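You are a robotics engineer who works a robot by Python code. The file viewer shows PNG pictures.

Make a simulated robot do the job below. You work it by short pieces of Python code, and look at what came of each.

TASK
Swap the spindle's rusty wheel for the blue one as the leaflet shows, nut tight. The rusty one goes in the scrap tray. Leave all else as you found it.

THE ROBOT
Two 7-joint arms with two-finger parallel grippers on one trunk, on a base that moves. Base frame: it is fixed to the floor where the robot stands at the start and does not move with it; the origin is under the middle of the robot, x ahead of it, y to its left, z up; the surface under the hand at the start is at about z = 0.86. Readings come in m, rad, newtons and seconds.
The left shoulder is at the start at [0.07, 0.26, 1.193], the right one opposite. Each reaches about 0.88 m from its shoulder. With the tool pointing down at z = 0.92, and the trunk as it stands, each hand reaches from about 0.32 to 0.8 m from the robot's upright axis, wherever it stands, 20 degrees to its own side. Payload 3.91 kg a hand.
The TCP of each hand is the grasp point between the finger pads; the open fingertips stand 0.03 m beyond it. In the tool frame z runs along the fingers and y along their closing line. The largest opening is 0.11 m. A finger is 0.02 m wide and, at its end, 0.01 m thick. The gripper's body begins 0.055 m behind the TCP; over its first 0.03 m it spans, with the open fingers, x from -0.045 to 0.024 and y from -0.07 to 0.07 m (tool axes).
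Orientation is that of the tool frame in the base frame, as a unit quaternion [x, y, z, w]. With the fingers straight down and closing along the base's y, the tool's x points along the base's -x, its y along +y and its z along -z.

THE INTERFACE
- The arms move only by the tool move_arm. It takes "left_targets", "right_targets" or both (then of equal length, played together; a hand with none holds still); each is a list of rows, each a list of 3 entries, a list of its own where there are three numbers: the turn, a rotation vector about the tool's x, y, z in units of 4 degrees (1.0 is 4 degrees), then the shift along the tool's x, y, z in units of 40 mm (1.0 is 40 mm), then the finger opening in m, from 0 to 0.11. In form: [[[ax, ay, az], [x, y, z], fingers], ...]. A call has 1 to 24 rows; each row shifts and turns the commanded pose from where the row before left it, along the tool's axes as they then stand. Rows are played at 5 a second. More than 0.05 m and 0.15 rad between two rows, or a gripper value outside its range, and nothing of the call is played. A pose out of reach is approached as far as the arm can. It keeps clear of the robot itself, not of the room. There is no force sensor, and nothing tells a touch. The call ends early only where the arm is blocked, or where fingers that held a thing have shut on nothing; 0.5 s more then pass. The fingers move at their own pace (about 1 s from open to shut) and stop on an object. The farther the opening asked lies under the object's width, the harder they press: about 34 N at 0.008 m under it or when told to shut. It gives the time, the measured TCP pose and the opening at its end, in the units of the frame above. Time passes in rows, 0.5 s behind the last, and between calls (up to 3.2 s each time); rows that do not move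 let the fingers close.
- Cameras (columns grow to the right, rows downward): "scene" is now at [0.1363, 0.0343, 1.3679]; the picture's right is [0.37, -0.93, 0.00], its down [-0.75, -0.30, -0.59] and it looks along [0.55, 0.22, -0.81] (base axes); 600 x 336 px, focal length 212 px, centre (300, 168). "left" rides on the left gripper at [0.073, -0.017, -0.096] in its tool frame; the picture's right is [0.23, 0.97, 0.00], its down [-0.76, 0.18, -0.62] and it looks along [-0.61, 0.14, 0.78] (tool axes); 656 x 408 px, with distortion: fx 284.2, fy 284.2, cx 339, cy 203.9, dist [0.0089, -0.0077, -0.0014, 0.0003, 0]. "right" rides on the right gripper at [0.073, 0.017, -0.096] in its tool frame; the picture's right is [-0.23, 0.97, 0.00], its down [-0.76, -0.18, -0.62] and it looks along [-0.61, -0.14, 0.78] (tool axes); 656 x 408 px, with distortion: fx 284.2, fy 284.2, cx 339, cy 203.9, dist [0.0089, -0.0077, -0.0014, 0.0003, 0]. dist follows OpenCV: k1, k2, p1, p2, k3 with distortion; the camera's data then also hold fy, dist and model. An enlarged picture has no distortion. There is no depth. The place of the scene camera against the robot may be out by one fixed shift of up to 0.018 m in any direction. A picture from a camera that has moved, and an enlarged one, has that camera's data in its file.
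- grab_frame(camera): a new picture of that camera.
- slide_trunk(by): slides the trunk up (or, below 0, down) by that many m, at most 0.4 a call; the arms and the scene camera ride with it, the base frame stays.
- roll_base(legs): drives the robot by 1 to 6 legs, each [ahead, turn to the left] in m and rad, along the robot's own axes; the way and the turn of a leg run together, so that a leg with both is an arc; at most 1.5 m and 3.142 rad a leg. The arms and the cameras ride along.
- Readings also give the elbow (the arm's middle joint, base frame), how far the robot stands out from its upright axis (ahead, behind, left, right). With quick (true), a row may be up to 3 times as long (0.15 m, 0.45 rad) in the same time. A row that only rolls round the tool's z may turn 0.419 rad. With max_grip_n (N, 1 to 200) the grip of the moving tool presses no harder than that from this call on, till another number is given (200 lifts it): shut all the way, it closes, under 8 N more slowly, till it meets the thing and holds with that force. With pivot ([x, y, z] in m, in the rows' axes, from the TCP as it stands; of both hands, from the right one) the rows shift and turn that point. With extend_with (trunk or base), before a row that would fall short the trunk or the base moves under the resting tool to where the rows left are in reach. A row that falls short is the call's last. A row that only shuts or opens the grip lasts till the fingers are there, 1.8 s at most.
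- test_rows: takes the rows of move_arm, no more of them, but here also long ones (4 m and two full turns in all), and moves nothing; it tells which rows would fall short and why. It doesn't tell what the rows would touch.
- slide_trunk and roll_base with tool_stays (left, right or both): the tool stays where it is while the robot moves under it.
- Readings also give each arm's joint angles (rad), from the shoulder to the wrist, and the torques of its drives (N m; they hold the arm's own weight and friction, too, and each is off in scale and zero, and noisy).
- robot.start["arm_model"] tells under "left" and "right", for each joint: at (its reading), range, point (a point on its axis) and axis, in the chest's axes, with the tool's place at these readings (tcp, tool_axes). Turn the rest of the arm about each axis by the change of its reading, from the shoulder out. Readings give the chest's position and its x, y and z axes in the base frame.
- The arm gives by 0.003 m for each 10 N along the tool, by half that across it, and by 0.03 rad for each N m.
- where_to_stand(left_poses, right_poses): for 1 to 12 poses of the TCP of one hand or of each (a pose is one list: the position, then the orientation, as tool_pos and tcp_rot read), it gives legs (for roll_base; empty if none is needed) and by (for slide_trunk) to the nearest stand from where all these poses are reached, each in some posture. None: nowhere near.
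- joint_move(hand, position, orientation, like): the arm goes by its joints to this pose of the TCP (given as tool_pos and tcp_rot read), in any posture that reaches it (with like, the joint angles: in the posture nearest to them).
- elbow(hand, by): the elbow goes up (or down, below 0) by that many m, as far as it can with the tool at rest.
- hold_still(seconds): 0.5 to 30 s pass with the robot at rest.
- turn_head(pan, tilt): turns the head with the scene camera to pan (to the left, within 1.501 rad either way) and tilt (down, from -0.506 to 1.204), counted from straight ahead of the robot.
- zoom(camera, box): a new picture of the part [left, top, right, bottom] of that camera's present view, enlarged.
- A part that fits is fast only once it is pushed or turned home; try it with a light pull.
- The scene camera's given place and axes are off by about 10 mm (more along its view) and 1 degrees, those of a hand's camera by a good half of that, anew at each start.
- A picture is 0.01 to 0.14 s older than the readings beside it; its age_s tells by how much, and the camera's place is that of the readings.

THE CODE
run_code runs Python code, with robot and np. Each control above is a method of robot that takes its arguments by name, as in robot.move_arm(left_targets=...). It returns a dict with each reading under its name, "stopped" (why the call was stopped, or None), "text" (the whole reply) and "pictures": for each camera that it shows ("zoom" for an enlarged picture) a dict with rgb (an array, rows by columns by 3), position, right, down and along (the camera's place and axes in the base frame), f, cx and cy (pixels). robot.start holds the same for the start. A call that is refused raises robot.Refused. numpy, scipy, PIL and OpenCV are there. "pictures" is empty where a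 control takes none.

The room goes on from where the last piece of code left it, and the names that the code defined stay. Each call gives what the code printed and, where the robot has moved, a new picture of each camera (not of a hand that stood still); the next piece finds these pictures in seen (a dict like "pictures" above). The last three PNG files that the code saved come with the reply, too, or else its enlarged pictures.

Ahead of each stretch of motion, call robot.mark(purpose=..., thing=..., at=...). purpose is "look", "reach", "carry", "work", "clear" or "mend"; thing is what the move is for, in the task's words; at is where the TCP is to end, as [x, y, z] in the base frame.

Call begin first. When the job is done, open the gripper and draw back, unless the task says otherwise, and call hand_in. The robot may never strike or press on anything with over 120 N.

Request:
begin()

```text
The code runs in /workdir/runs/start0.
time: 0.0
left_tool_pos: [0.4454, 0.4672, 1.2581]
left_tcp_rot: [0.0, 1.0, -0.001, 0.0]
left_finger_gap: 0.11
left_joint angles: [-0.293, 2.56, 0.344, 1.574, -1.408, 0.927, 1.991]
left_joint torques: [12.28, 9.29, 3.6, -7.51, 0.1, -0.03, -0.31]
left_elbow: [0.1886, 0.4599, 1.4939]
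right_tool_pos: [0.456, 0.0424, 1.2487]
right_tcp_rot: [0.0, 1.0, 0.001, 0.0]
right_finger_gap: 0.11
right_joint angles: [2.63, -0.183, -2.143, 1.424, -0.88, 1.136, -3.002]
right_joint torques: [14.98, 8.92, 3.11, -7.43, -0.08, -0.01, 0.0]
right_elbow: [0.2655, -0.1668, 1.5035]
trunk travel left (down, up): [-0.703, 0.237]
robot x, y, heading: [-0.0012, -0.0016, -0.001]
stands out: [0.5, 0.284, 0.538, 0.326]
chest position: [0.0006, -0.0006, 1.1941]
chest axes: [[1.0, 0.0, -0.0001], [0.0, 1.0, -0.0002], [0.0001, 0.0002, 1.0]]
head pan, tilt: [0.375, 0.942]
at 0 s; pictures: scene, right, left
```

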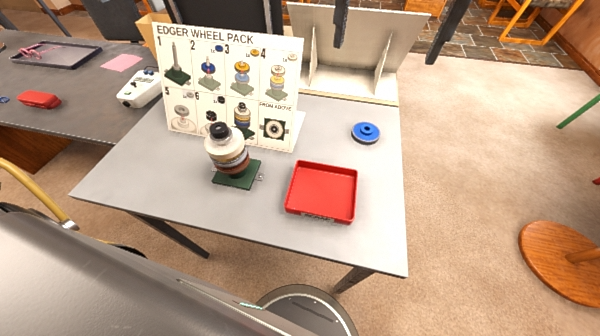

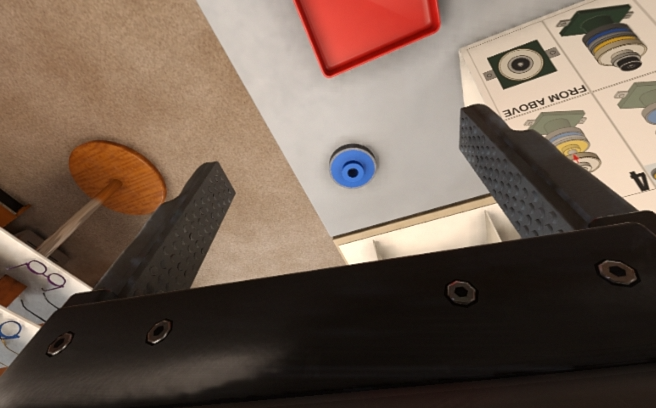

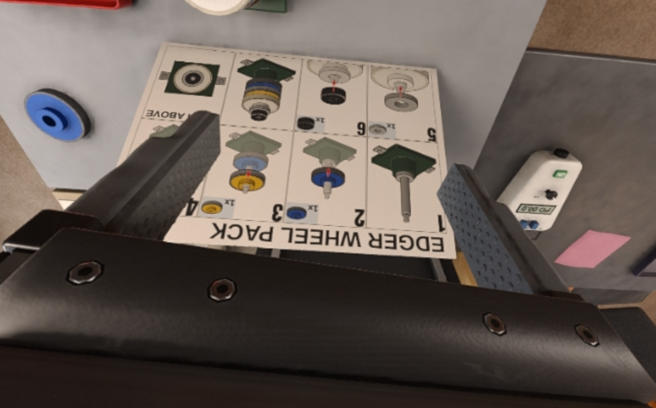

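```python
from PIL import Image
import cv2
def Z(cam, box, name):
    r = robot.zoom(camera=cam, box=box)
    p = r['pictures']['zoom']
    Image.fromarray(p['rgb']).save(name)
    return p
p1=Z('scene',[150,15,310,160],'a.png')
p2=Z('scene',[190,110,280,200],'b.png')
p3=Z('scene',[335,105,395,155],'c.png')
print(p1['rgb'].shape, {k:v for k,v in p1.items() if k!='rgb'})
print(robot.start.keys())
print(robot.start['arm_model'])
```

```text
(336, 600, 3) {'position': array([0.1363, 0.0343, 1.3679]), 'right': array([ 3.673e-01, -9.301e-01,  2.000e-04]), 'down': array([-0.7525, -0.2972, -0.5878]), 'along': array([ 0.5467,  0.2158, -0.809 ]), 'f': 491.5, 'cx': 462.2, 'cy': 354.5, 'age_s': 0.05}
dict_keys(['stopped', 'text', 'time', 'left_tool_pos', 'left_tcp_rot', 'left_finger_gap', 'left_joint angles', 'left_joint torques', 'left_elbow', 'right_tool_pos', 'right_tcp_rot', 'right_finger_gap', 'right_joint angles', 'right_joint torques', 'right_elbow', 'trunk travel left (down, up)', 'robot x, y, heading', 'stands out', 'chest position', 'chest axes', 'head pan, tilt', 'pictures', 'arm_model'])
{'left': {'at': [-0.29304, 2.56005, 0.34435, 1.57464, -1.40761, 0.9266, 1.99125], 'range': [[-1.15192, 2.96706], [-0.40143, 2.56563], [-2.56563, 2.56563], [0.03491, 2.51327], [-1.46608, 1.46608], [-2.00713, 2.00713], [-3.00197, 3.00197]], 'point': [[0.0698, 0.1875, 0.0001], [0.0698, 0.2599, 0.0001], [0.0972, 0.3222, 0.091], [0.1907, 0.459, 0.3], [0.4197, 0.41, 0.3022], [0.445, 0.4666, 0.2556], [0.445, 0.4666, 0.2006]], 'axis': [[0.0, -1.0, -0.0002], [0.9574, 0.0001, -0.2888], [-0.2413, -0.5492, -0.8001], [0.1739, 0.7866, -0.5924], [-0.245, -0.5481, -0.7997], [-0.9129, 0.4082, -0.0001], [-0.0002, -0.0002, 1.0]], 'slides': [False, False, False, False, False, False, False], 'tcp': [0.445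, 0.4666, 0.0656], 'tool_axes': [[-1.0, 0.0, -0.0002], [0.0, 1.0, 0.0002], [0.0002, 0.0002, -1.0]]}, 'right': {'at': [2.63004, -0.18309, -2.14396, 1.42332, -0.88017, 1.13551, -3.00179], 'range': [[-1.15192, 2.96706], [-0.40143, 2.56563], [-2.56563, 2.56563], [0.03491, 2.51327], [-1.46608, 1.46608], [-2.00713, 2.00713], [-3.00197, 3.00197]], 'point': [[0.0698, -0.1881, 0.0], [0.0698, -0.2604, 0.0], [0.1245, -0.2398, 0.0974], [0.2643, -0.166, 0.3122], [0.385, 0.0317, 0.278], [0.4546, 0.0415, 0.2453], [0.4546, 0.0415, 0.1903]], 'axis': [[0.0, -1.0, -0.0002], [0.8721, 0.0001, -0.4893], [0.4812, 0.1819, 0.8575], [-0.781, 0.5332, 0.3251], [0.4175, 0.0586, 0.9068], [-0.1395, 0.9902, 0.0003], [0.0001, 0.0003, -1.0]], 'slides': [False, False, False, False, False, False, False], 'tcp': [0.4546, 0.0416, 0.0553], 'tool_axes': [[-1.0, -0.0001, -0.0001], [-0.0001, 1.0, 0.0003], [0.0001, 0.0003, -1.0]]}}
at 0 s; pictures: a.png, b.png, c.png
```

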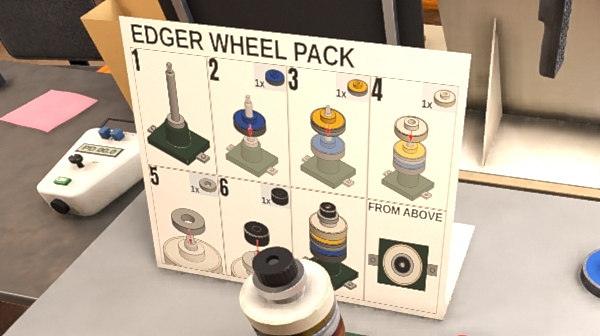

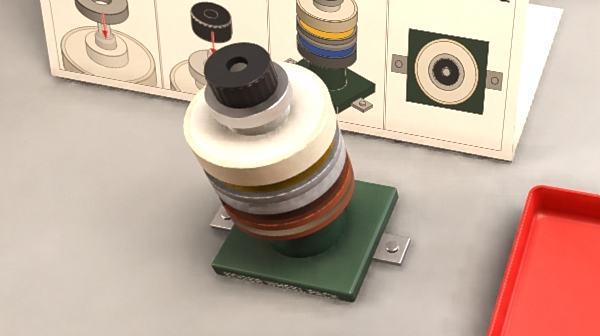

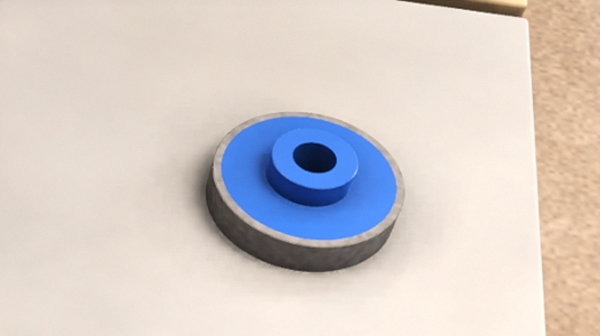

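```python
def up(p,name,s=2):
    Image.fromarray(p['rgb']).resize((p['rgb'].shape[1]*s,p['rgb'].shape[0]*s),Image.LANCZOS).save(name)
p=Z('scene',[155,33,235,90],'a.png');up(p,'a.png')
p=Z('scene',[222,40,302,100],'b.png');up(p,'b.png')
p=Z('scene',[160,85,260,140],'c.png');up(p,'c.png')
```

```text
at 0 s; pictures: a.png, b.png, c.png
```

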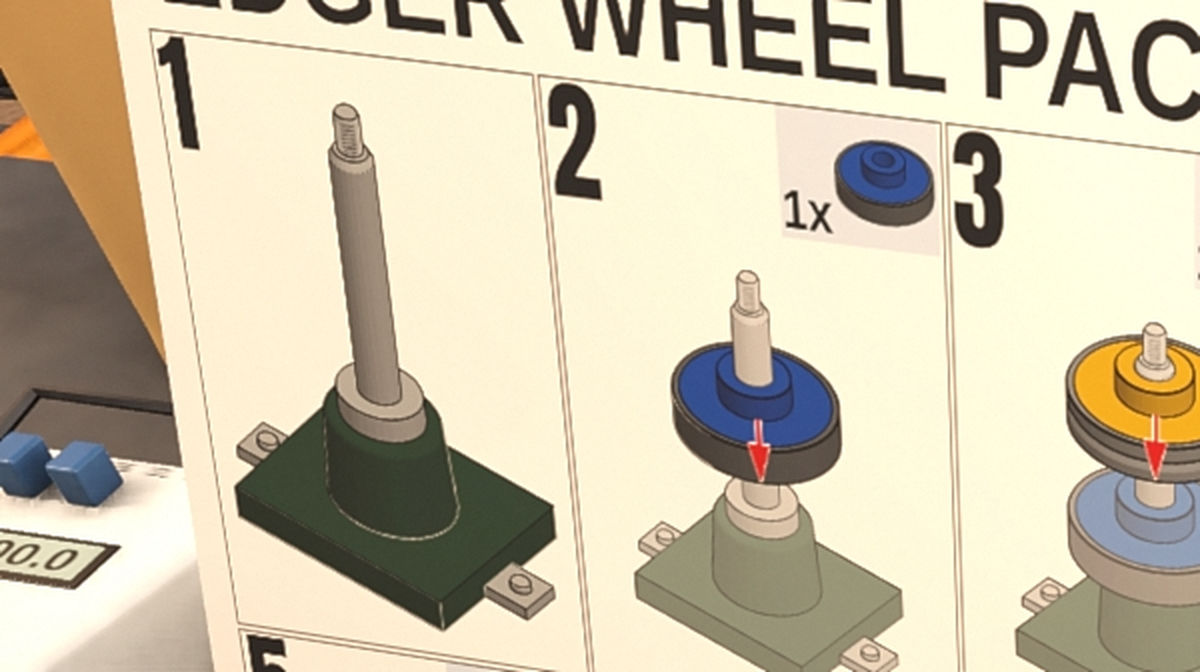

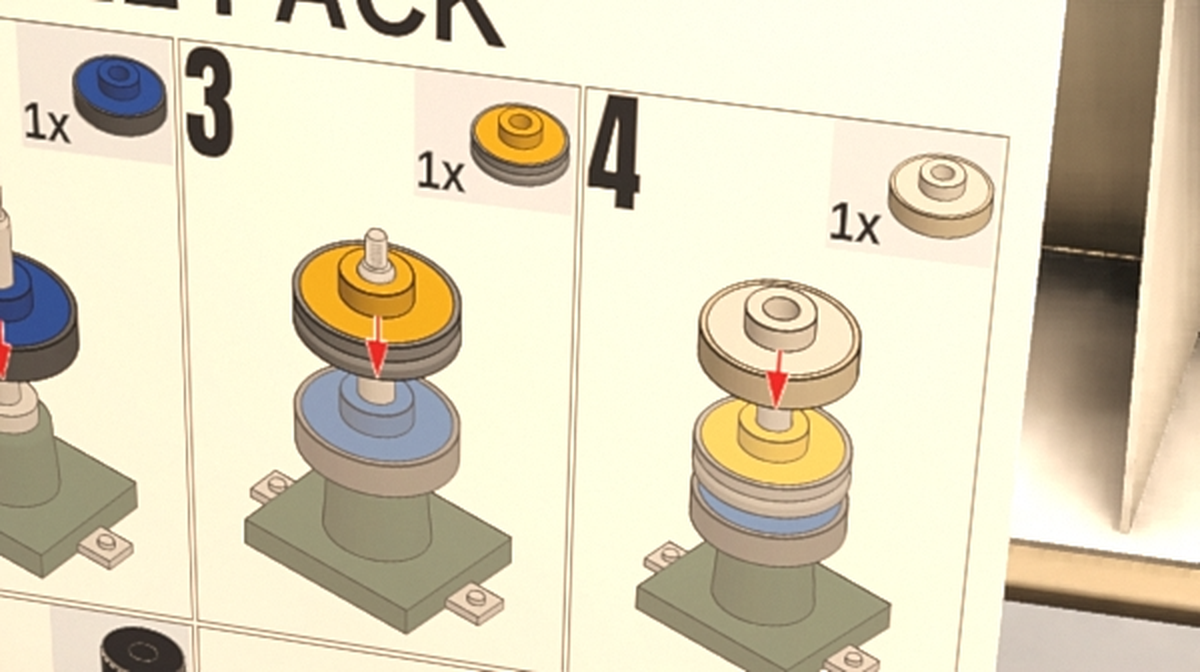

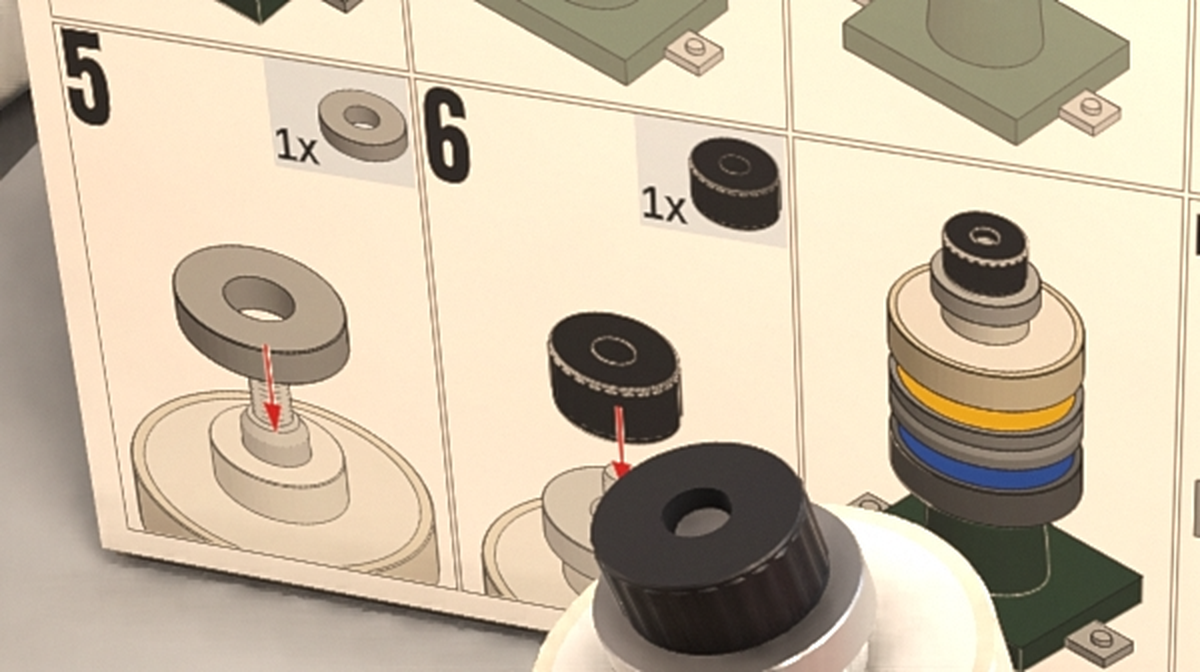

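```python
def upr(p,name,s=2):
    Image.fromarray(p['rgb'][::-1,::-1]).resize((p['rgb'].shape[1]*s,p['rgb'].shape[0]*s),Image.LANCZOS).save(name)
p=Z('left',[280,120,450,235],'a.png');upr(p,'a.png')
p=Z('left',[150,45,310,145],'b.png');upr(p,'b.png')
p=Z('left',[290,50,440,145],'c.png');upr(p,'c.png')
```

```text
at 0 s; pictures: a.png, b.png, c.png
```

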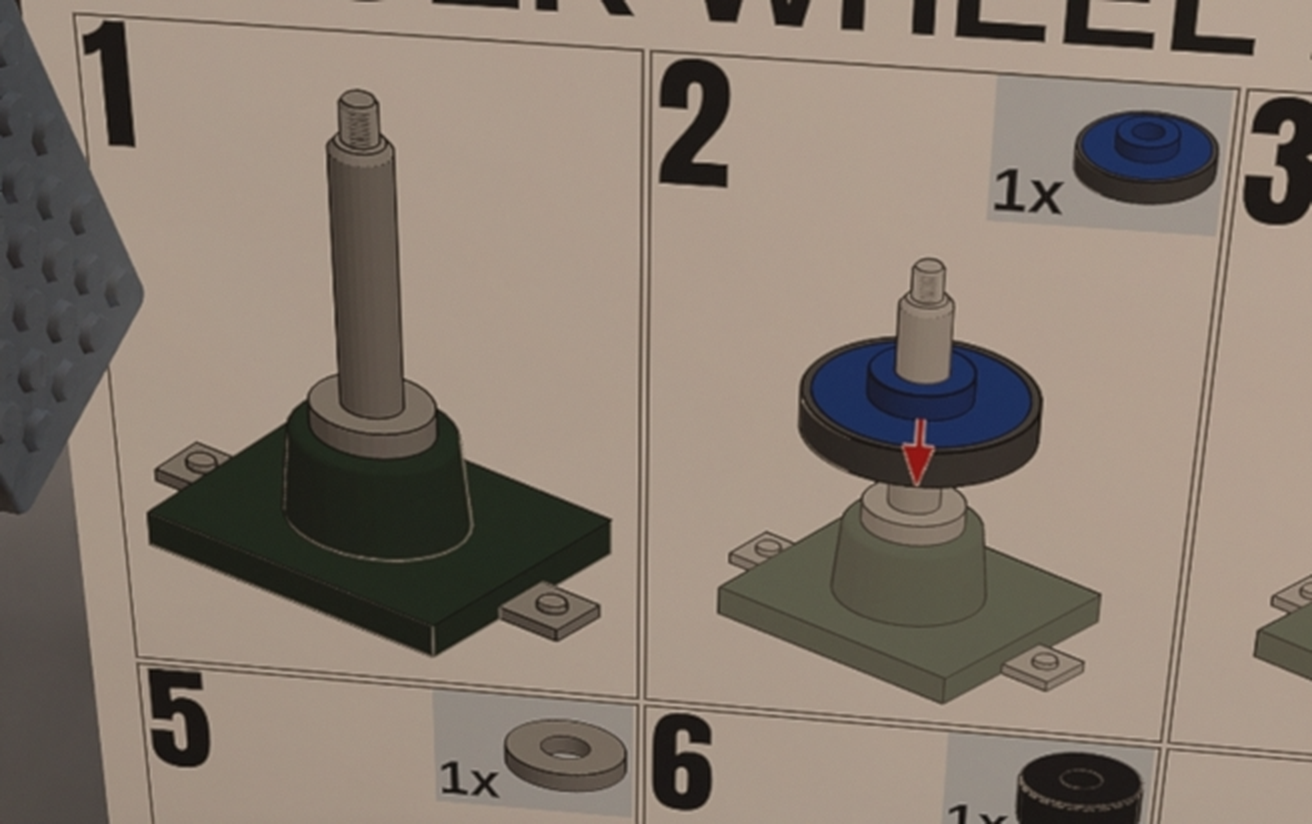

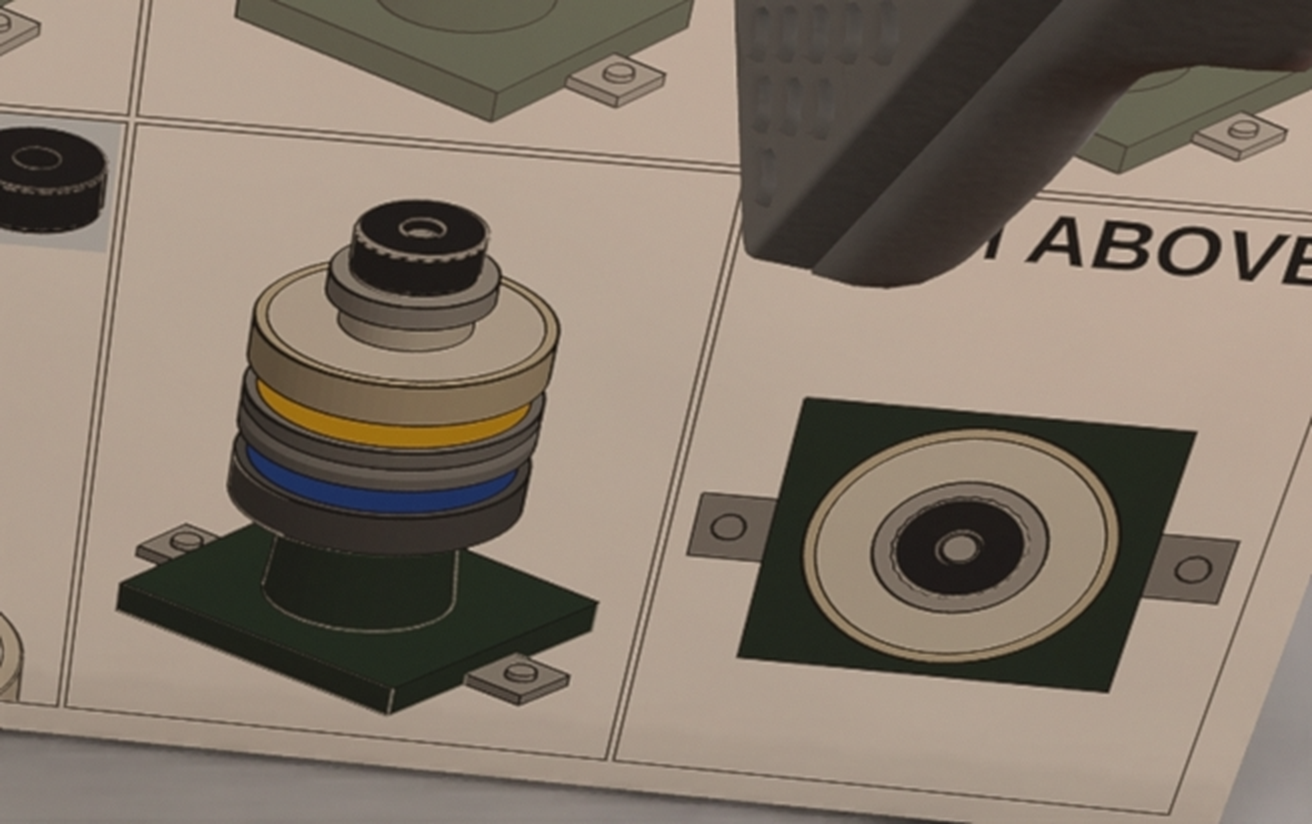

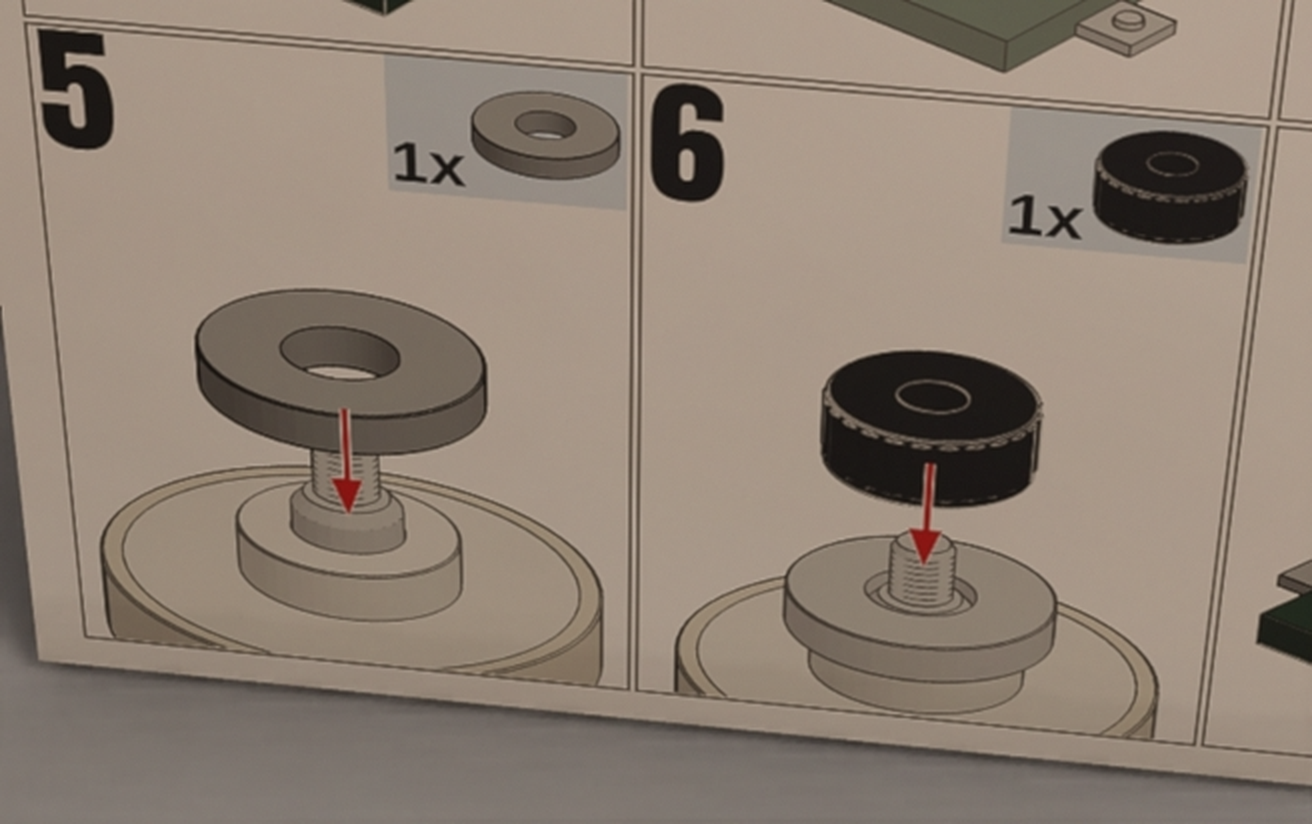

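```python
p=Z('scene',[205,165,265,198],'a.png');up(p,'a.png')
p=Z('scene',[275,155,375,230],'b.png');up(p,'b.png')
p=Z('scene',[178,118,278,174],'c.png');up(p,'c.png')
```

```text
at 0 s; pictures: a.png, b.png, c.png
```

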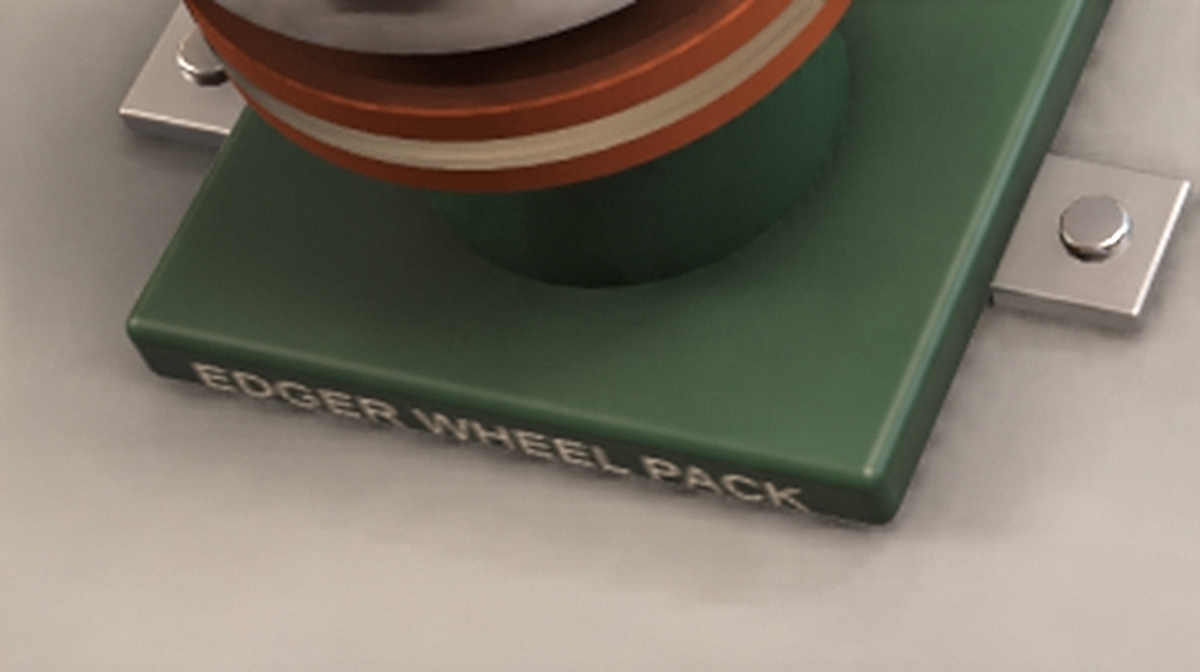

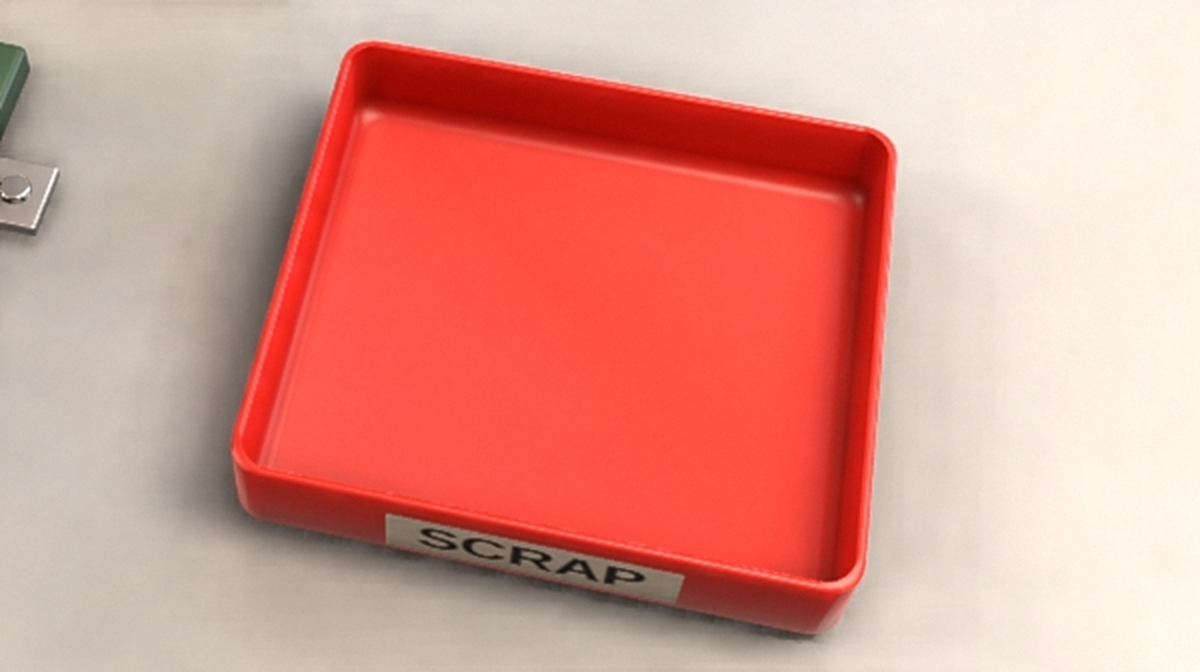

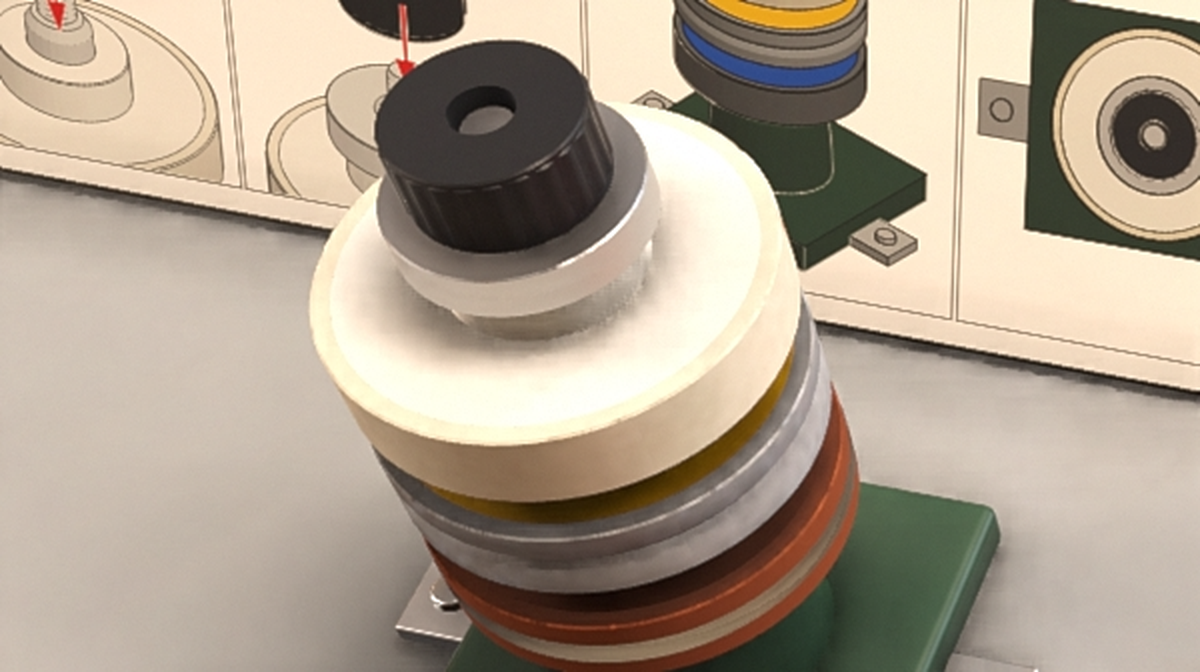

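```python
from scipy.spatial.transform import Rotation as Rot
from scipy.optimize import least_squares
def ray(p,u,v):
    x=(u-p['cx'])/p['f']; y=(v-p['cy'])/p.get('fy',p['f'])
    if p.get('dist') is not None:
        K=np.array([[p['f'],0,p['cx']],[0,p.get('fy',p['f']),p['cy']],[0,0,1]])
        x,y=cv2.undistortPoints(np.array([[[u,v]]],float),K,np.array(p['dist'],float))[0,0]
    d=np.array(p['along'])+x*np.array(p['right'])+y*np.array(p['down'])
    return np.array(p['position']),d/np.linalg.norm(d)
def onz(p,u,v,z):
    o,d=ray(p,u,v); return o+d*(z-o[2])/d[2]
def proj(p,X):
    X=np.atleast_2d(X)-np.array(p['position'])
    x=X@np.array(p['right']);y=X@np.array(p['down']);z=X@np.array(p['along'])
    x=x/z;y=y/z
    if p.get('dist') is not None:
        k1,k2,p1_,p2_,k3=p['dist'];r2=x*x+y*y;k=1+k1*r2+k2*r2**2+k3*r2**3
        x,y=x*k+2*p1_*x*y+p2_*(r2+2*x*x), y*k+p1_*(r2+2*y*y)+2*p2_*x*y
    return np.c_[p['cx']+p['f']*x,p['cy']+p.get('fy',p['f'])*y]
def tri(rays):
    A=np.zeros((3,3));b=np.zeros(3)
    for o,d in rays:
        M=np.eye(3)-np.outer(d,d);A+=M;b+=M@o
    X=np.linalg.solve(A,b)
    return X,[np.linalg.norm(np.cross(X-o,d)) for o,d in rays]
S0=robot.start['pictures']
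for k in S0: print(k,{a:b for a,b in S0[k].items() if a!='rgb'})
np.set_printoptions(precision=4,suppress=True)
s=S0['scene']
for n,(u,v) in dict(tFL=(70,196),tFR=(408,276),tBR=(399,107),baseFL=(212,182),baseFR=(249,191),baseBR=(262,162),blue=(366,136),trayFL=(285,213),trayFR=(351,225),trayBR=(357,175),trayBL=(297,165),leafL=(168,131),leafR=(293,153),leafBR=(306,113)).items():
    print(n,onz(s,u,v,0.86))
bs=Z('scene',[340,116,392,148],'a.png')
br=Z('right',[310,138,398,192],'b.png')
bl=Z('left',[10,82,110,146],'c.png')
for p in (bs,br,bl): print({a:b for a,b in p.items() if a!='rgb'})
```

```text
scene {'position': array([0.1363, 0.0343, 1.3679]), 'right': array([ 3.673e-01, -9.301e-01,  2.000e-04]), 'down': array([-0.7525, -0.2972, -0.5878]), 'along': array([ 0.5467,  0.2158, -0.809 ]), 'f': 212.1, 'cx': 300.0, 'cy': 168.0, 'age_s': 0.05}
right {'position': array([0.3819, 0.0585, 1.3433]), 'right': array([2.280e-01, 9.737e-01, 1.000e-04]), 'down': array([ 0.7616, -0.1784,  0.6229]), 'along': array([ 0.6066, -0.142 , -0.7822]), 'f': 284.2, 'cx': 339.0, 'cy': 203.9, 'fy': 284.2, 'dist': array([ 0.0089, -0.0077, -0.0014,  0.0003,  0.    ]), 'model': 'radial', 'age_s': 0.023}
left {'position': array([0.3733, 0.4506, 1.3546]), 'right': array([-2.266e-01,  9.740e-01,  7.000e-04]), 'down': array([0.7621, 0.1767, 0.6229]), 'along': array([ 0.6067,  0.1417, -0.7822]), 'f': 284.2, 'cx': 339.0, 'cy': 203.9, 'fy': 284.2, 'dist': array([ 0.0089, -0.0077, -0.0014,  0.0003,  0.    ]), 'model': 'radial', 'age_s': 0.024}
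tFL [0.1644 0.7131 0.86  ]
tFR [ 0.297  -0.1532  0.86  ]
tBR [ 0.8781 -0.0712  0.86  ]
baseFL [0.3427 0.383  0.86  ]
baseFR [0.3556 0.2713 0.86  ]
baseBR [0.4582 0.2848 0.86  ]
blue [0.6825 0.014  0.86  ]
trayFL [0.3327 0.1532 0.86  ]
trayFR [ 0.3636 -0.0118  0.86  ]
trayBR [0.5168 0.0073 0.86  ]
trayBL [0.4865 0.1822 0.86  ]
leafL [0.4593 0.6428 0.86  ]
leafR [0.5253 0.2113 0.86  ]
leafBR [0.7182 0.2405 0.86  ]
{'position': array([0.1363, 0.0343, 1.3679]), 'right': array([ 0.3673, -0.9301,  0.0002]), 'down': array([-0.7525, -0.2972, -0.5878]), 'along': array([ 0.5467,  0.2158, -0.809 ]), 'f': 2227.0, 'cx': -393.0, 'cy': 546.0, 'age_s': 0.05}
{'position': array([0.3819, 0.0585, 1.3433]), 'right': array([0.228 , 0.9737, 0.0001]), 'down': array([ 0.7616, -0.1784,  0.6229]), 'along': array([ 0.6066, -0.142 , -0.7822]), 'f': 2119.1, 'cx': 216.2, 'cy': 495.2, 'age_s': 0.023}
{'position': array([0.3733, 0.4506, 1.3546]), 'right': array([-0.2266,  0.974 ,  0.0007]), 'down': array([0.7621, 0.1767, 0.6229]), 'along': array([ 0.6067,  0.1417, -0.7822]), 'f': 1819.4, 'cx': 2116.8, 'cy': 779.2, 'age_s': 0.024}
at 0 s; pictures: a.png, b.png, c.png
```

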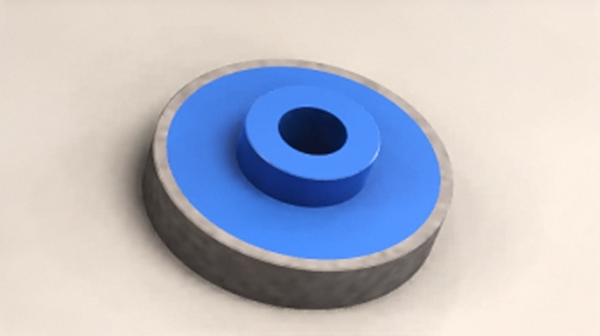

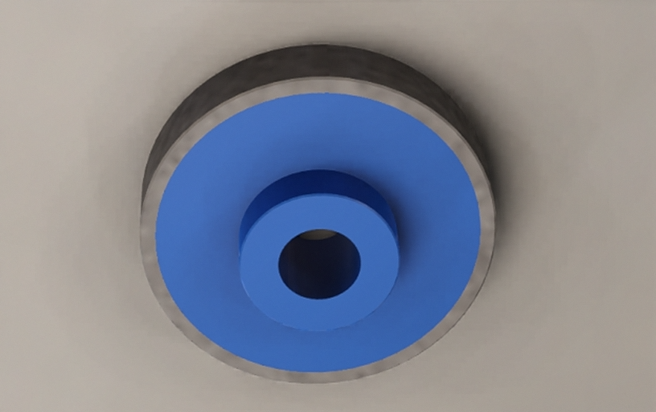

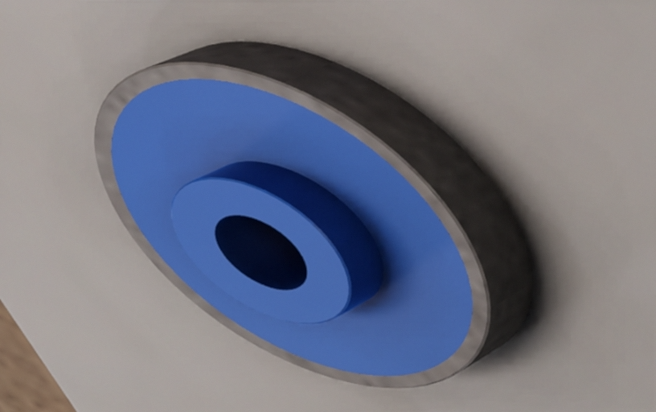

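```python
print(br['rgb'].shape)
rs=[ray(bs,313,130.5),ray(br,319.5,264),ray(bl,261,252)]
print(tri(rs)); print(tri(rs[1:])); print(tri(rs[:2])); print(tri([rs[0],rs[2]]))
def circ(c,r,n=200,a0=0,a1=2*np.pi):
    t=np.linspace(a0,a1,n);return np.c_[c[0]+r*np.cos(t),c[1]+r*np.sin(t),np.full(n,c[2])]
def fitc(p,pts,z):
    P=np.array([onz(p,u,v,z) for u,v in pts])[:,:2]
    A=np.c_[2*P,np.ones(len(P))];b=(P**2).sum(1);s=np.linalg.lstsq(A,b,rcond=None)[0]
    r=np.sqrt(s[2]+s[0]**2+s[1]**2)
    return s[:2],r,np.abs(np.linalg.norm(P-s[:2],axis=1)-r).max()
def bluecont(p):
    im=p['rgb'].astype(int)
    m=((im[...,2]-im[...,0])>25).astype(np.uint8)
    cs,_=cv2.findContours(m,cv2.RETR_EXTERNAL,cv2.CHAIN_APPROX_NONE)
    return max(cs,key=len)[:,0,:].astype(float)
for p in (bs,br,bl):
    for z in (0.865,0.875,0.885):
        print(z,fitc(p,bluecont(p)[::5],z))
```

```text
(412, 656, 3)
(array([0.6661, 0.0199, 0.8994]), [np.float64(0.005751700943634136), np.float64(0.004366184154782176), np.float64(0.0029491503533251345)])
(array([0.667 , 0.0187, 0.8929]), [np.float64(0.001627431681675219), np.float64(0.0016274316816753257)])
(array([0.6454, 0.0204, 0.9246]), [np.float64(0.001104527141568457), np.float64(0.0011045271415684713)])
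(array([0.6691, 0.0199, 0.8994]), [np.float64(0.0039417235253903305), np.float64(0.003941723525390401)])
0.865 (array([0.6998, 0.018 ]), np.float64(0.04358037753925336), np.float64(0.0005690264023817532))
0.875 (array([0.6886, 0.0183]), np.float64(0.04271379616046382), np.float64(0.0005577115007622327))
0.885 (array([0.6774, 0.0186]), np.float64(0.04184721478167431), np.float64(0.0005463965991425526))
0.865 (array([0.6749, 0.0172]), np.float64(0.04279506719617259), np.float64(0.00017853982859093037))
0.875 (array([0.6688, 0.0181]), np.float64(0.04190033445111745), np.float64(0.0001748070284914513))
0.885 (array([0.6627, 0.019 ]), np.float64(0.041005601706065035), np.float64(0.00017107422838871095))
0.865 (array([0.6791, 0.0032]), np.float64(0.042488439415256485), np.float64(0.0002252557584366821))
0.875 (array([0.6728, 0.0124]), np.float64(0.041620619982752405), np.float64(0.0002206549463801763))
0.885 (array([0.6666, 0.0215]), np.float64(0.04075280055025098), np.float64(0.00021605413432129739))
at 0 s; pictures: none, as the robot has not moved
```

```python
from scipy.ndimage import map_coordinates, gaussian_filter
def overlay(p,curves,name,s=2,flip=False):
    im=cv2.resize(p['rgb'],None,fx=s,fy=s,interpolation=cv2.INTER_CUBIC).copy()
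    for C in curves:
        for u,v in proj(p,C):
            u=(u)*s;v=(v)*s
            if 0<=u<im.shape[1] and 0<=v<im.shape[0]: cv2.circle(im,(int(u),int(v)),1,(0,255,0),-1)
    Image.fromarray(im[::-1,::-1] if flip else im).save(name)
z1=0.88
c,r,_=fitc(br,bluecont(br)[::5]+0.5,z1);print(c,r)
print('outer',fitc(br,[(140,232),(495,225),(318,77),(320,383)],z1))
def zfor(p,u,v,c,r):
    # height at which pixel's ray lies at radius r from axis c (two solutions)
    o,d=ray(p,u,v);e=o[:2]-c;a=d[:2]@d[:2];b=2*e@d[:2];cc=e@e-r*r
    D=np.sqrt(max(b*b-4*a*cc,0));return [round(float(o[2]+d[2]*t),4) for t in ((-b-D)/2/a,(-b+D)/2/a)]
print('bottom',zfor(br,322,44,c,0.0455))
for z in (0.890,0.892,0.894):
    print('hub',z,fitc(br,[(240,262),(399,262),(319,194),(320,331)],z),'bore',fitc(br,[(278.5,264),(361,264),(319,229),(319,299)],z))
ss=Z('scene',[165,118,295,196],'a.png');up(ss,'a.png')
sl=Z('left',[175,0,305,60],'b.png');up(sl,'b.png')
```

```text
[0.6659 0.0186] 0.0414638446324999
outer (array([0.6655, 0.0186]), np.float64(0.04526461233102852), np.float64(0.00010501453518927534))
bottom [0.8621, 0.682]
hub 0.89 (array([0.667 , 0.0184]), np.float64(0.020138465409836756), np.float64(0.00014133804414716636)) bore (array([0.6671, 0.0185]), np.float64(0.010372968587824001), np.float64(7.412018337989157e-06))
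hub 0.892 (array([0.6657, 0.0186]), np.float64(0.020049612705618215), np.float64(0.00014071444810253436)) bore (array([0.6658, 0.0187]), np.float64(0.010327202125914509), np.float64(7.3793158690931004e-06))
hub 0.894 (array([0.6645, 0.0188]), np.float64(0.01996076000141234), np.float64(0.0001400908520503459)) bore (array([0.6646, 0.0189]), np.float64(0.01028143566400386), np.float64(7.3466133960788105e-06))
at 0 s; pictures: a.png, b.png
```

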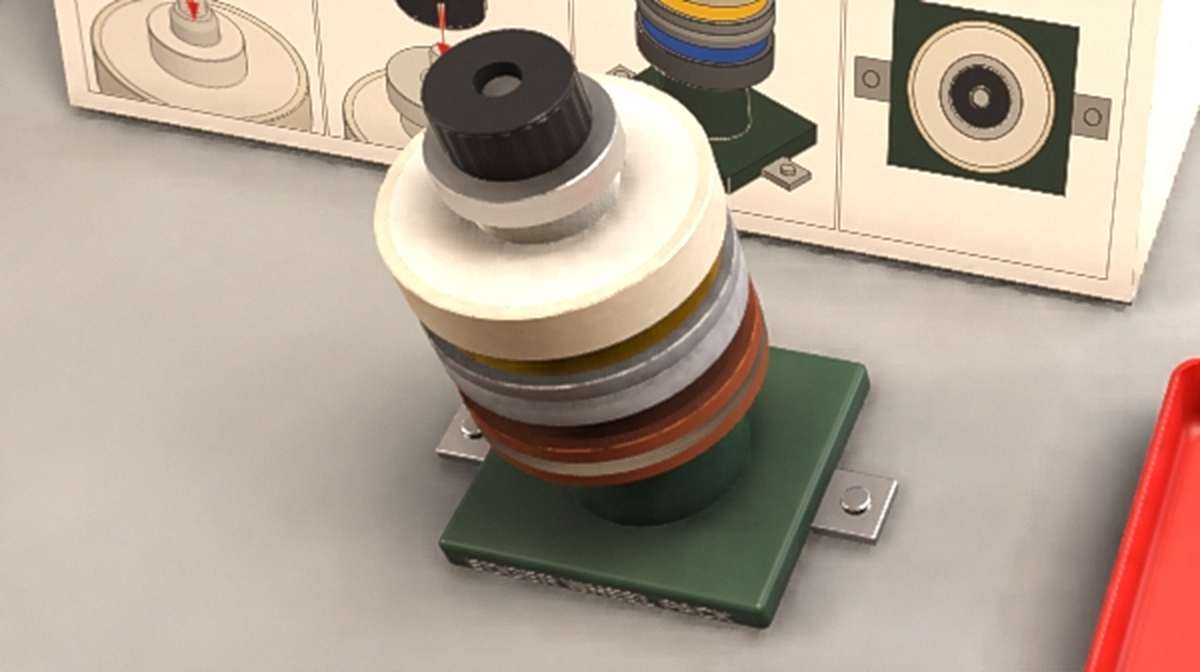

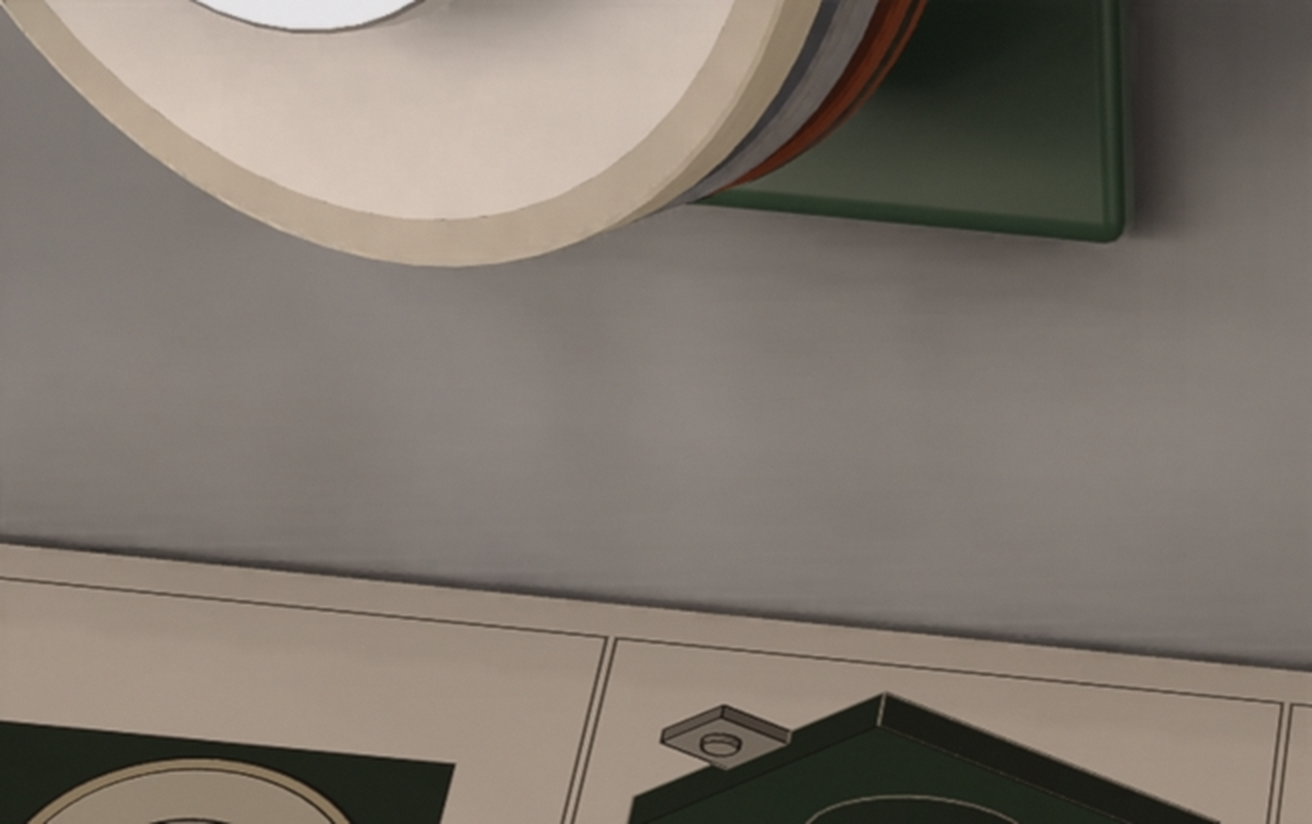

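```python
H=lambda L:[(u/2,v/2) for u,v in L]
wl=H([(2,0),(100,115),(200,190),(320,246),(450,267),(560,248),(680,170),(775,5)])
for z in (0.98,0.99,1.0,1.01): print('L white',z,fitc(sl,wl,z))
ws=H([(374,225),(400,280),(450,312),(520,321),(600,302),(670,255),(712,180),(690,115),(620,76),(400,155)])
for z in (0.98,0.99,1.0,1.01): print('S white',z,fitc(ss,ws,z))
zw=1.0
c,r,_=fitc(ss,ws,zw)
for n,(u,v),rr in [('white bot',(540,360),r),('yel top',(555,389),r),('yel bot',(570,426),r),('rust top',(585,452),r),('rust bot',(595,485),r)]:
    print(n,zfor(ss,u/2,v/2,c,rr))
for z in (1.035,1.04,1.045): print('nut',z,fitc(ss,H([(422,98),(445,50),(515,29),(560,42),(577,68),(550,113),(485,134),(440,122)]),z),fitc(ss,H([(473,81),(498,62),(523,77),(497,97)]),z))
for z in (1.015,1.02,1.025): print('washer',z,fitc(ss,H([(423,145),(450,183),(510,197),(580,174),(619,120),(600,84)]),z))
print('nut bot',zfor(ss,510/2,179/2,c,0.018),'washer bot',zfor(ss,520/2,226/2,c,0.025))
# leaflet
sL=S0['left']
for n,a,b in [('TL',(152,23),(455,259)),('TR',(304,38),None),('BL',(168,131),(437,63)),('BR',(293,153),(162,43))]:
    if b: print(n,tri([ray(s,*a),ray(sL,*b)]), onz(sL,*b,0.862))
for (u,v) in [(440,545),(765,612),(866,366)]: print(onz(ss,u/2,v/2,0.872))
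print(onz(sl,1124/2,241/2,0.872))
```

```text
L white 0.98 (array([0.3908, 0.3196]), np.float64(0.04656664570915049), np.float64(0.0002499278346118211))
L white 0.99 (array([0.3903, 0.3231]), np.float64(0.04532354251349778), np.float64(0.0002432559757053268))
L white 1.0 (array([0.3898, 0.3266]), np.float64(0.04408043931784624), np.float64(0.00023658411679987335))
L white 1.01 (array([0.3894, 0.3301]), np.float64(0.042837336122190636), np.float64(0.00022991225789448927))
S white 0.98 (array([0.4086, 0.3469]), np.float64(0.04832785344952414), np.float64(0.0010159500876133765))
S white 0.99 (array([0.4016, 0.3389]), np.float64(0.047081969112076), np.float64(0.00098975905674141))
S white 1.0 (array([0.3946, 0.3308]), np.float64(0.04583608477463143), np.float64(0.000963568025865752))
S white 1.01 (array([0.3875, 0.3228]), np.float64(0.044590200437188365), np.float64(0.0009373769949884286))
white bot [0.9826, 0.8926]
yel top [0.9697, 0.8763]
yel bot [0.9526, 0.8561]
rust top [0.9399, 0.8394]
rust bot [0.9232, 0.8211]
nut 1.035 (array([0.3992, 0.3361]), np.float64(0.019809928765469536), np.float64(0.0005894170340070524)) (array([0.3992, 0.3365]), np.float64(0.0065724202168697095), np.float64(0.000156366062307638))
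nut 1.04 (array([0.3952, 0.3316]), np.float64(0.019512393037539877), np.float64(0.0005805642699049443)) (array([0.3953, 0.332 ]), np.float64(0.0064737055846135535), np.float64(0.00015401751828616073))
nut 1.045 (array([0.3913, 0.3271]), np.float64(0.01921485730960939), np.float64(0.0005717115058048727)) (array([0.3913, 0.3274]), np.float64(0.006374990952317393), np.float64(0.00015166897422944168))
washer 1.015 (array([0.4011, 0.3375]), np.float64(0.025462745741397504), np.float64(0.0005452190273313069))
washer 1.02 (array([0.3974, 0.3332]), np.float64(0.025101981420895505), np.float64(0.0005374941898853396))
washer 1.025 (array([0.3936, 0.3289]), np.float64(0.024741217100383253), np.float64(0.0005297693524289118))
nut bot [1.0231, 0.993] washer bot [1.0127, 0.9687]
TL (array([0.5915, 0.639 , 1.1372]), [np.float64(0.00040936688272269635), np.float64(0.0004093668827226759)]) [0.8667 0.8775 0.862 ]
BL (array([0.4423, 0.6174, 0.8827]), [np.float64(0.0032045200124598203), np.float64(0.003204520012459771)]) [0.4424 0.6265 0.862 ]
BR (array([0.5123, 0.2084, 0.8715]), [np.float64(0.0037376139555018264), np.float64(0.0037376139555019305)]) [0.5116 0.2062 0.862 ]
[0.3393 0.3776 0.872 ]
[0.3559 0.2683 0.872 ]
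[0.4544 0.2846 0.872 ]
[0.4295 0.3877 0.872 ]
at 0 s; pictures: none, as the robot has not moved
```

```python
AM=robot.start['arm_model']
last=dict(robot.start)
def fk(hand,q,chest=None,pts=False):
    m=AM[hand];R=np.eye(3);t=np.zeros(3);P=[]
    for i in range(7):
        a=np.array(m['axis'][i]);a=a/np.linalg.norm(a);p=np.array(m['point'][i])
        P.append(R@p+t)
        Ri=Rot.from_rotvec(a*(q[i]-m['at'][i])).as_matrix()
        t=R@(p-Ri@p)+t;R=R@Ri
    cp=np.array(last['chest position']) if chest is None else np.array(chest)
    pos=R@np.array(m['tcp'])+t+cp;Rt=R@np.array(m['tool_axes']).T
    return (pos,Rt,np.array(P)+cp) if pts else (pos,Rt)
def ik(hand,pos,Rt,q0,chest=None,w=0.003,wm=0.0):
    rg=np.array(AM[hand]['range']);mid=rg.mean(1);half=(rg[:,1]-rg[:,0])/2
    q0=np.clip(q0,rg[:,0]+1e-3,rg[:,1]-1e-3)
    def f(q):
        p,R=fk(hand,q,chest)
        return np.r_[p-pos,0.3*Rot.from_matrix(R@Rt.T).as_rotvec(),w*(q-q0),wm*((q-mid)/half)**3]
    r=least_squares(f,q0,bounds=(rg[:,0],rg[:,1]),max_nfev=60)
    return r.x,np.linalg.norm(r.fun[:6])
def Rdown(yaw):
    # fingers down, tool x (camera side) pointing along heading yaw (deg)
    a=np.radians(yaw);x=np.array([np.cos(a),np.sin(a),0]);z=np.array([0,0,-1.]);return np.c_[x,np.cross(z,x),z]
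def Rtilt(yaw,th):
    # fingers lean toward heading yaw by th deg from the vertical, camera on top
    return Rdown(yaw)@Rot.from_rotvec([0,np.radians(th),0]).as_matrix()
print(Rtilt(0,40))
rng=np.random.default_rng(0)
def sols(hand,pos,Rt,chest=None,n=14):
    rg=np.array(AM[hand]['range']);out=[]
    for i in range(n):
        q,e=ik(hand,np.array(pos),Rt,rng.uniform(rg[:,0],rg[:,1]),chest,w=1e-4,wm=0.002)
        if e<1e-3 and not any(np.abs(q-o).max()<0.3 for o in out): out.append(q)
    for q in out: print('   ',q.round(2),'elbow',fk(hand,q,chest,True)[2][3].round(2))
print('L nut');sols('left',[0.39,0.325,1.05],Rdown(180))
for yaw in (45,70,90):
    print('R spindle',yaw);sols('right',[0.39,0.325,0.95],Rtilt(yaw,40))
print('R blue');sols('right',[0.66,0.01,0.89],Rtilt(45,40))
p=Z('left',[372,196,432,232],'a.png');upr(p,'a.png')
p=Z('left',[305,55,365,92],'b.png');upr(p,'b.png')
```

```text
[[ 0.766   0.      0.6428]
 [ 0.     -1.      0.    ]
 [ 0.6428  0.     -0.766 ]]
L nut
    [ 2.36  0.85 -2.18  2.35 -1.24  0.36  2.98] elbow [0.27 0.53 1.37]
    [-0.62  2.39  0.69  2.35 -1.02  0.36  2.97] elbow [0.26 0.5  1.42]
    [ 2.47 -0.36  2.37  2.35  0.74  0.35  2.91] elbow [0.31 0.15 1.46]
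R spindle 45
R spindle 70
R spindle 90
R blue
    [ 0.61 -0.4   0.12  1.4  -0.61 -1.46  3.  ] elbow [ 0.3  -0.12  0.93]
    [ 1.33  0.25 -1.5   1.37 -0.82 -0.38 -1.47] elbow [ 0.43 -0.32  1.11]
at 0 s; pictures: a.png, b.png
```

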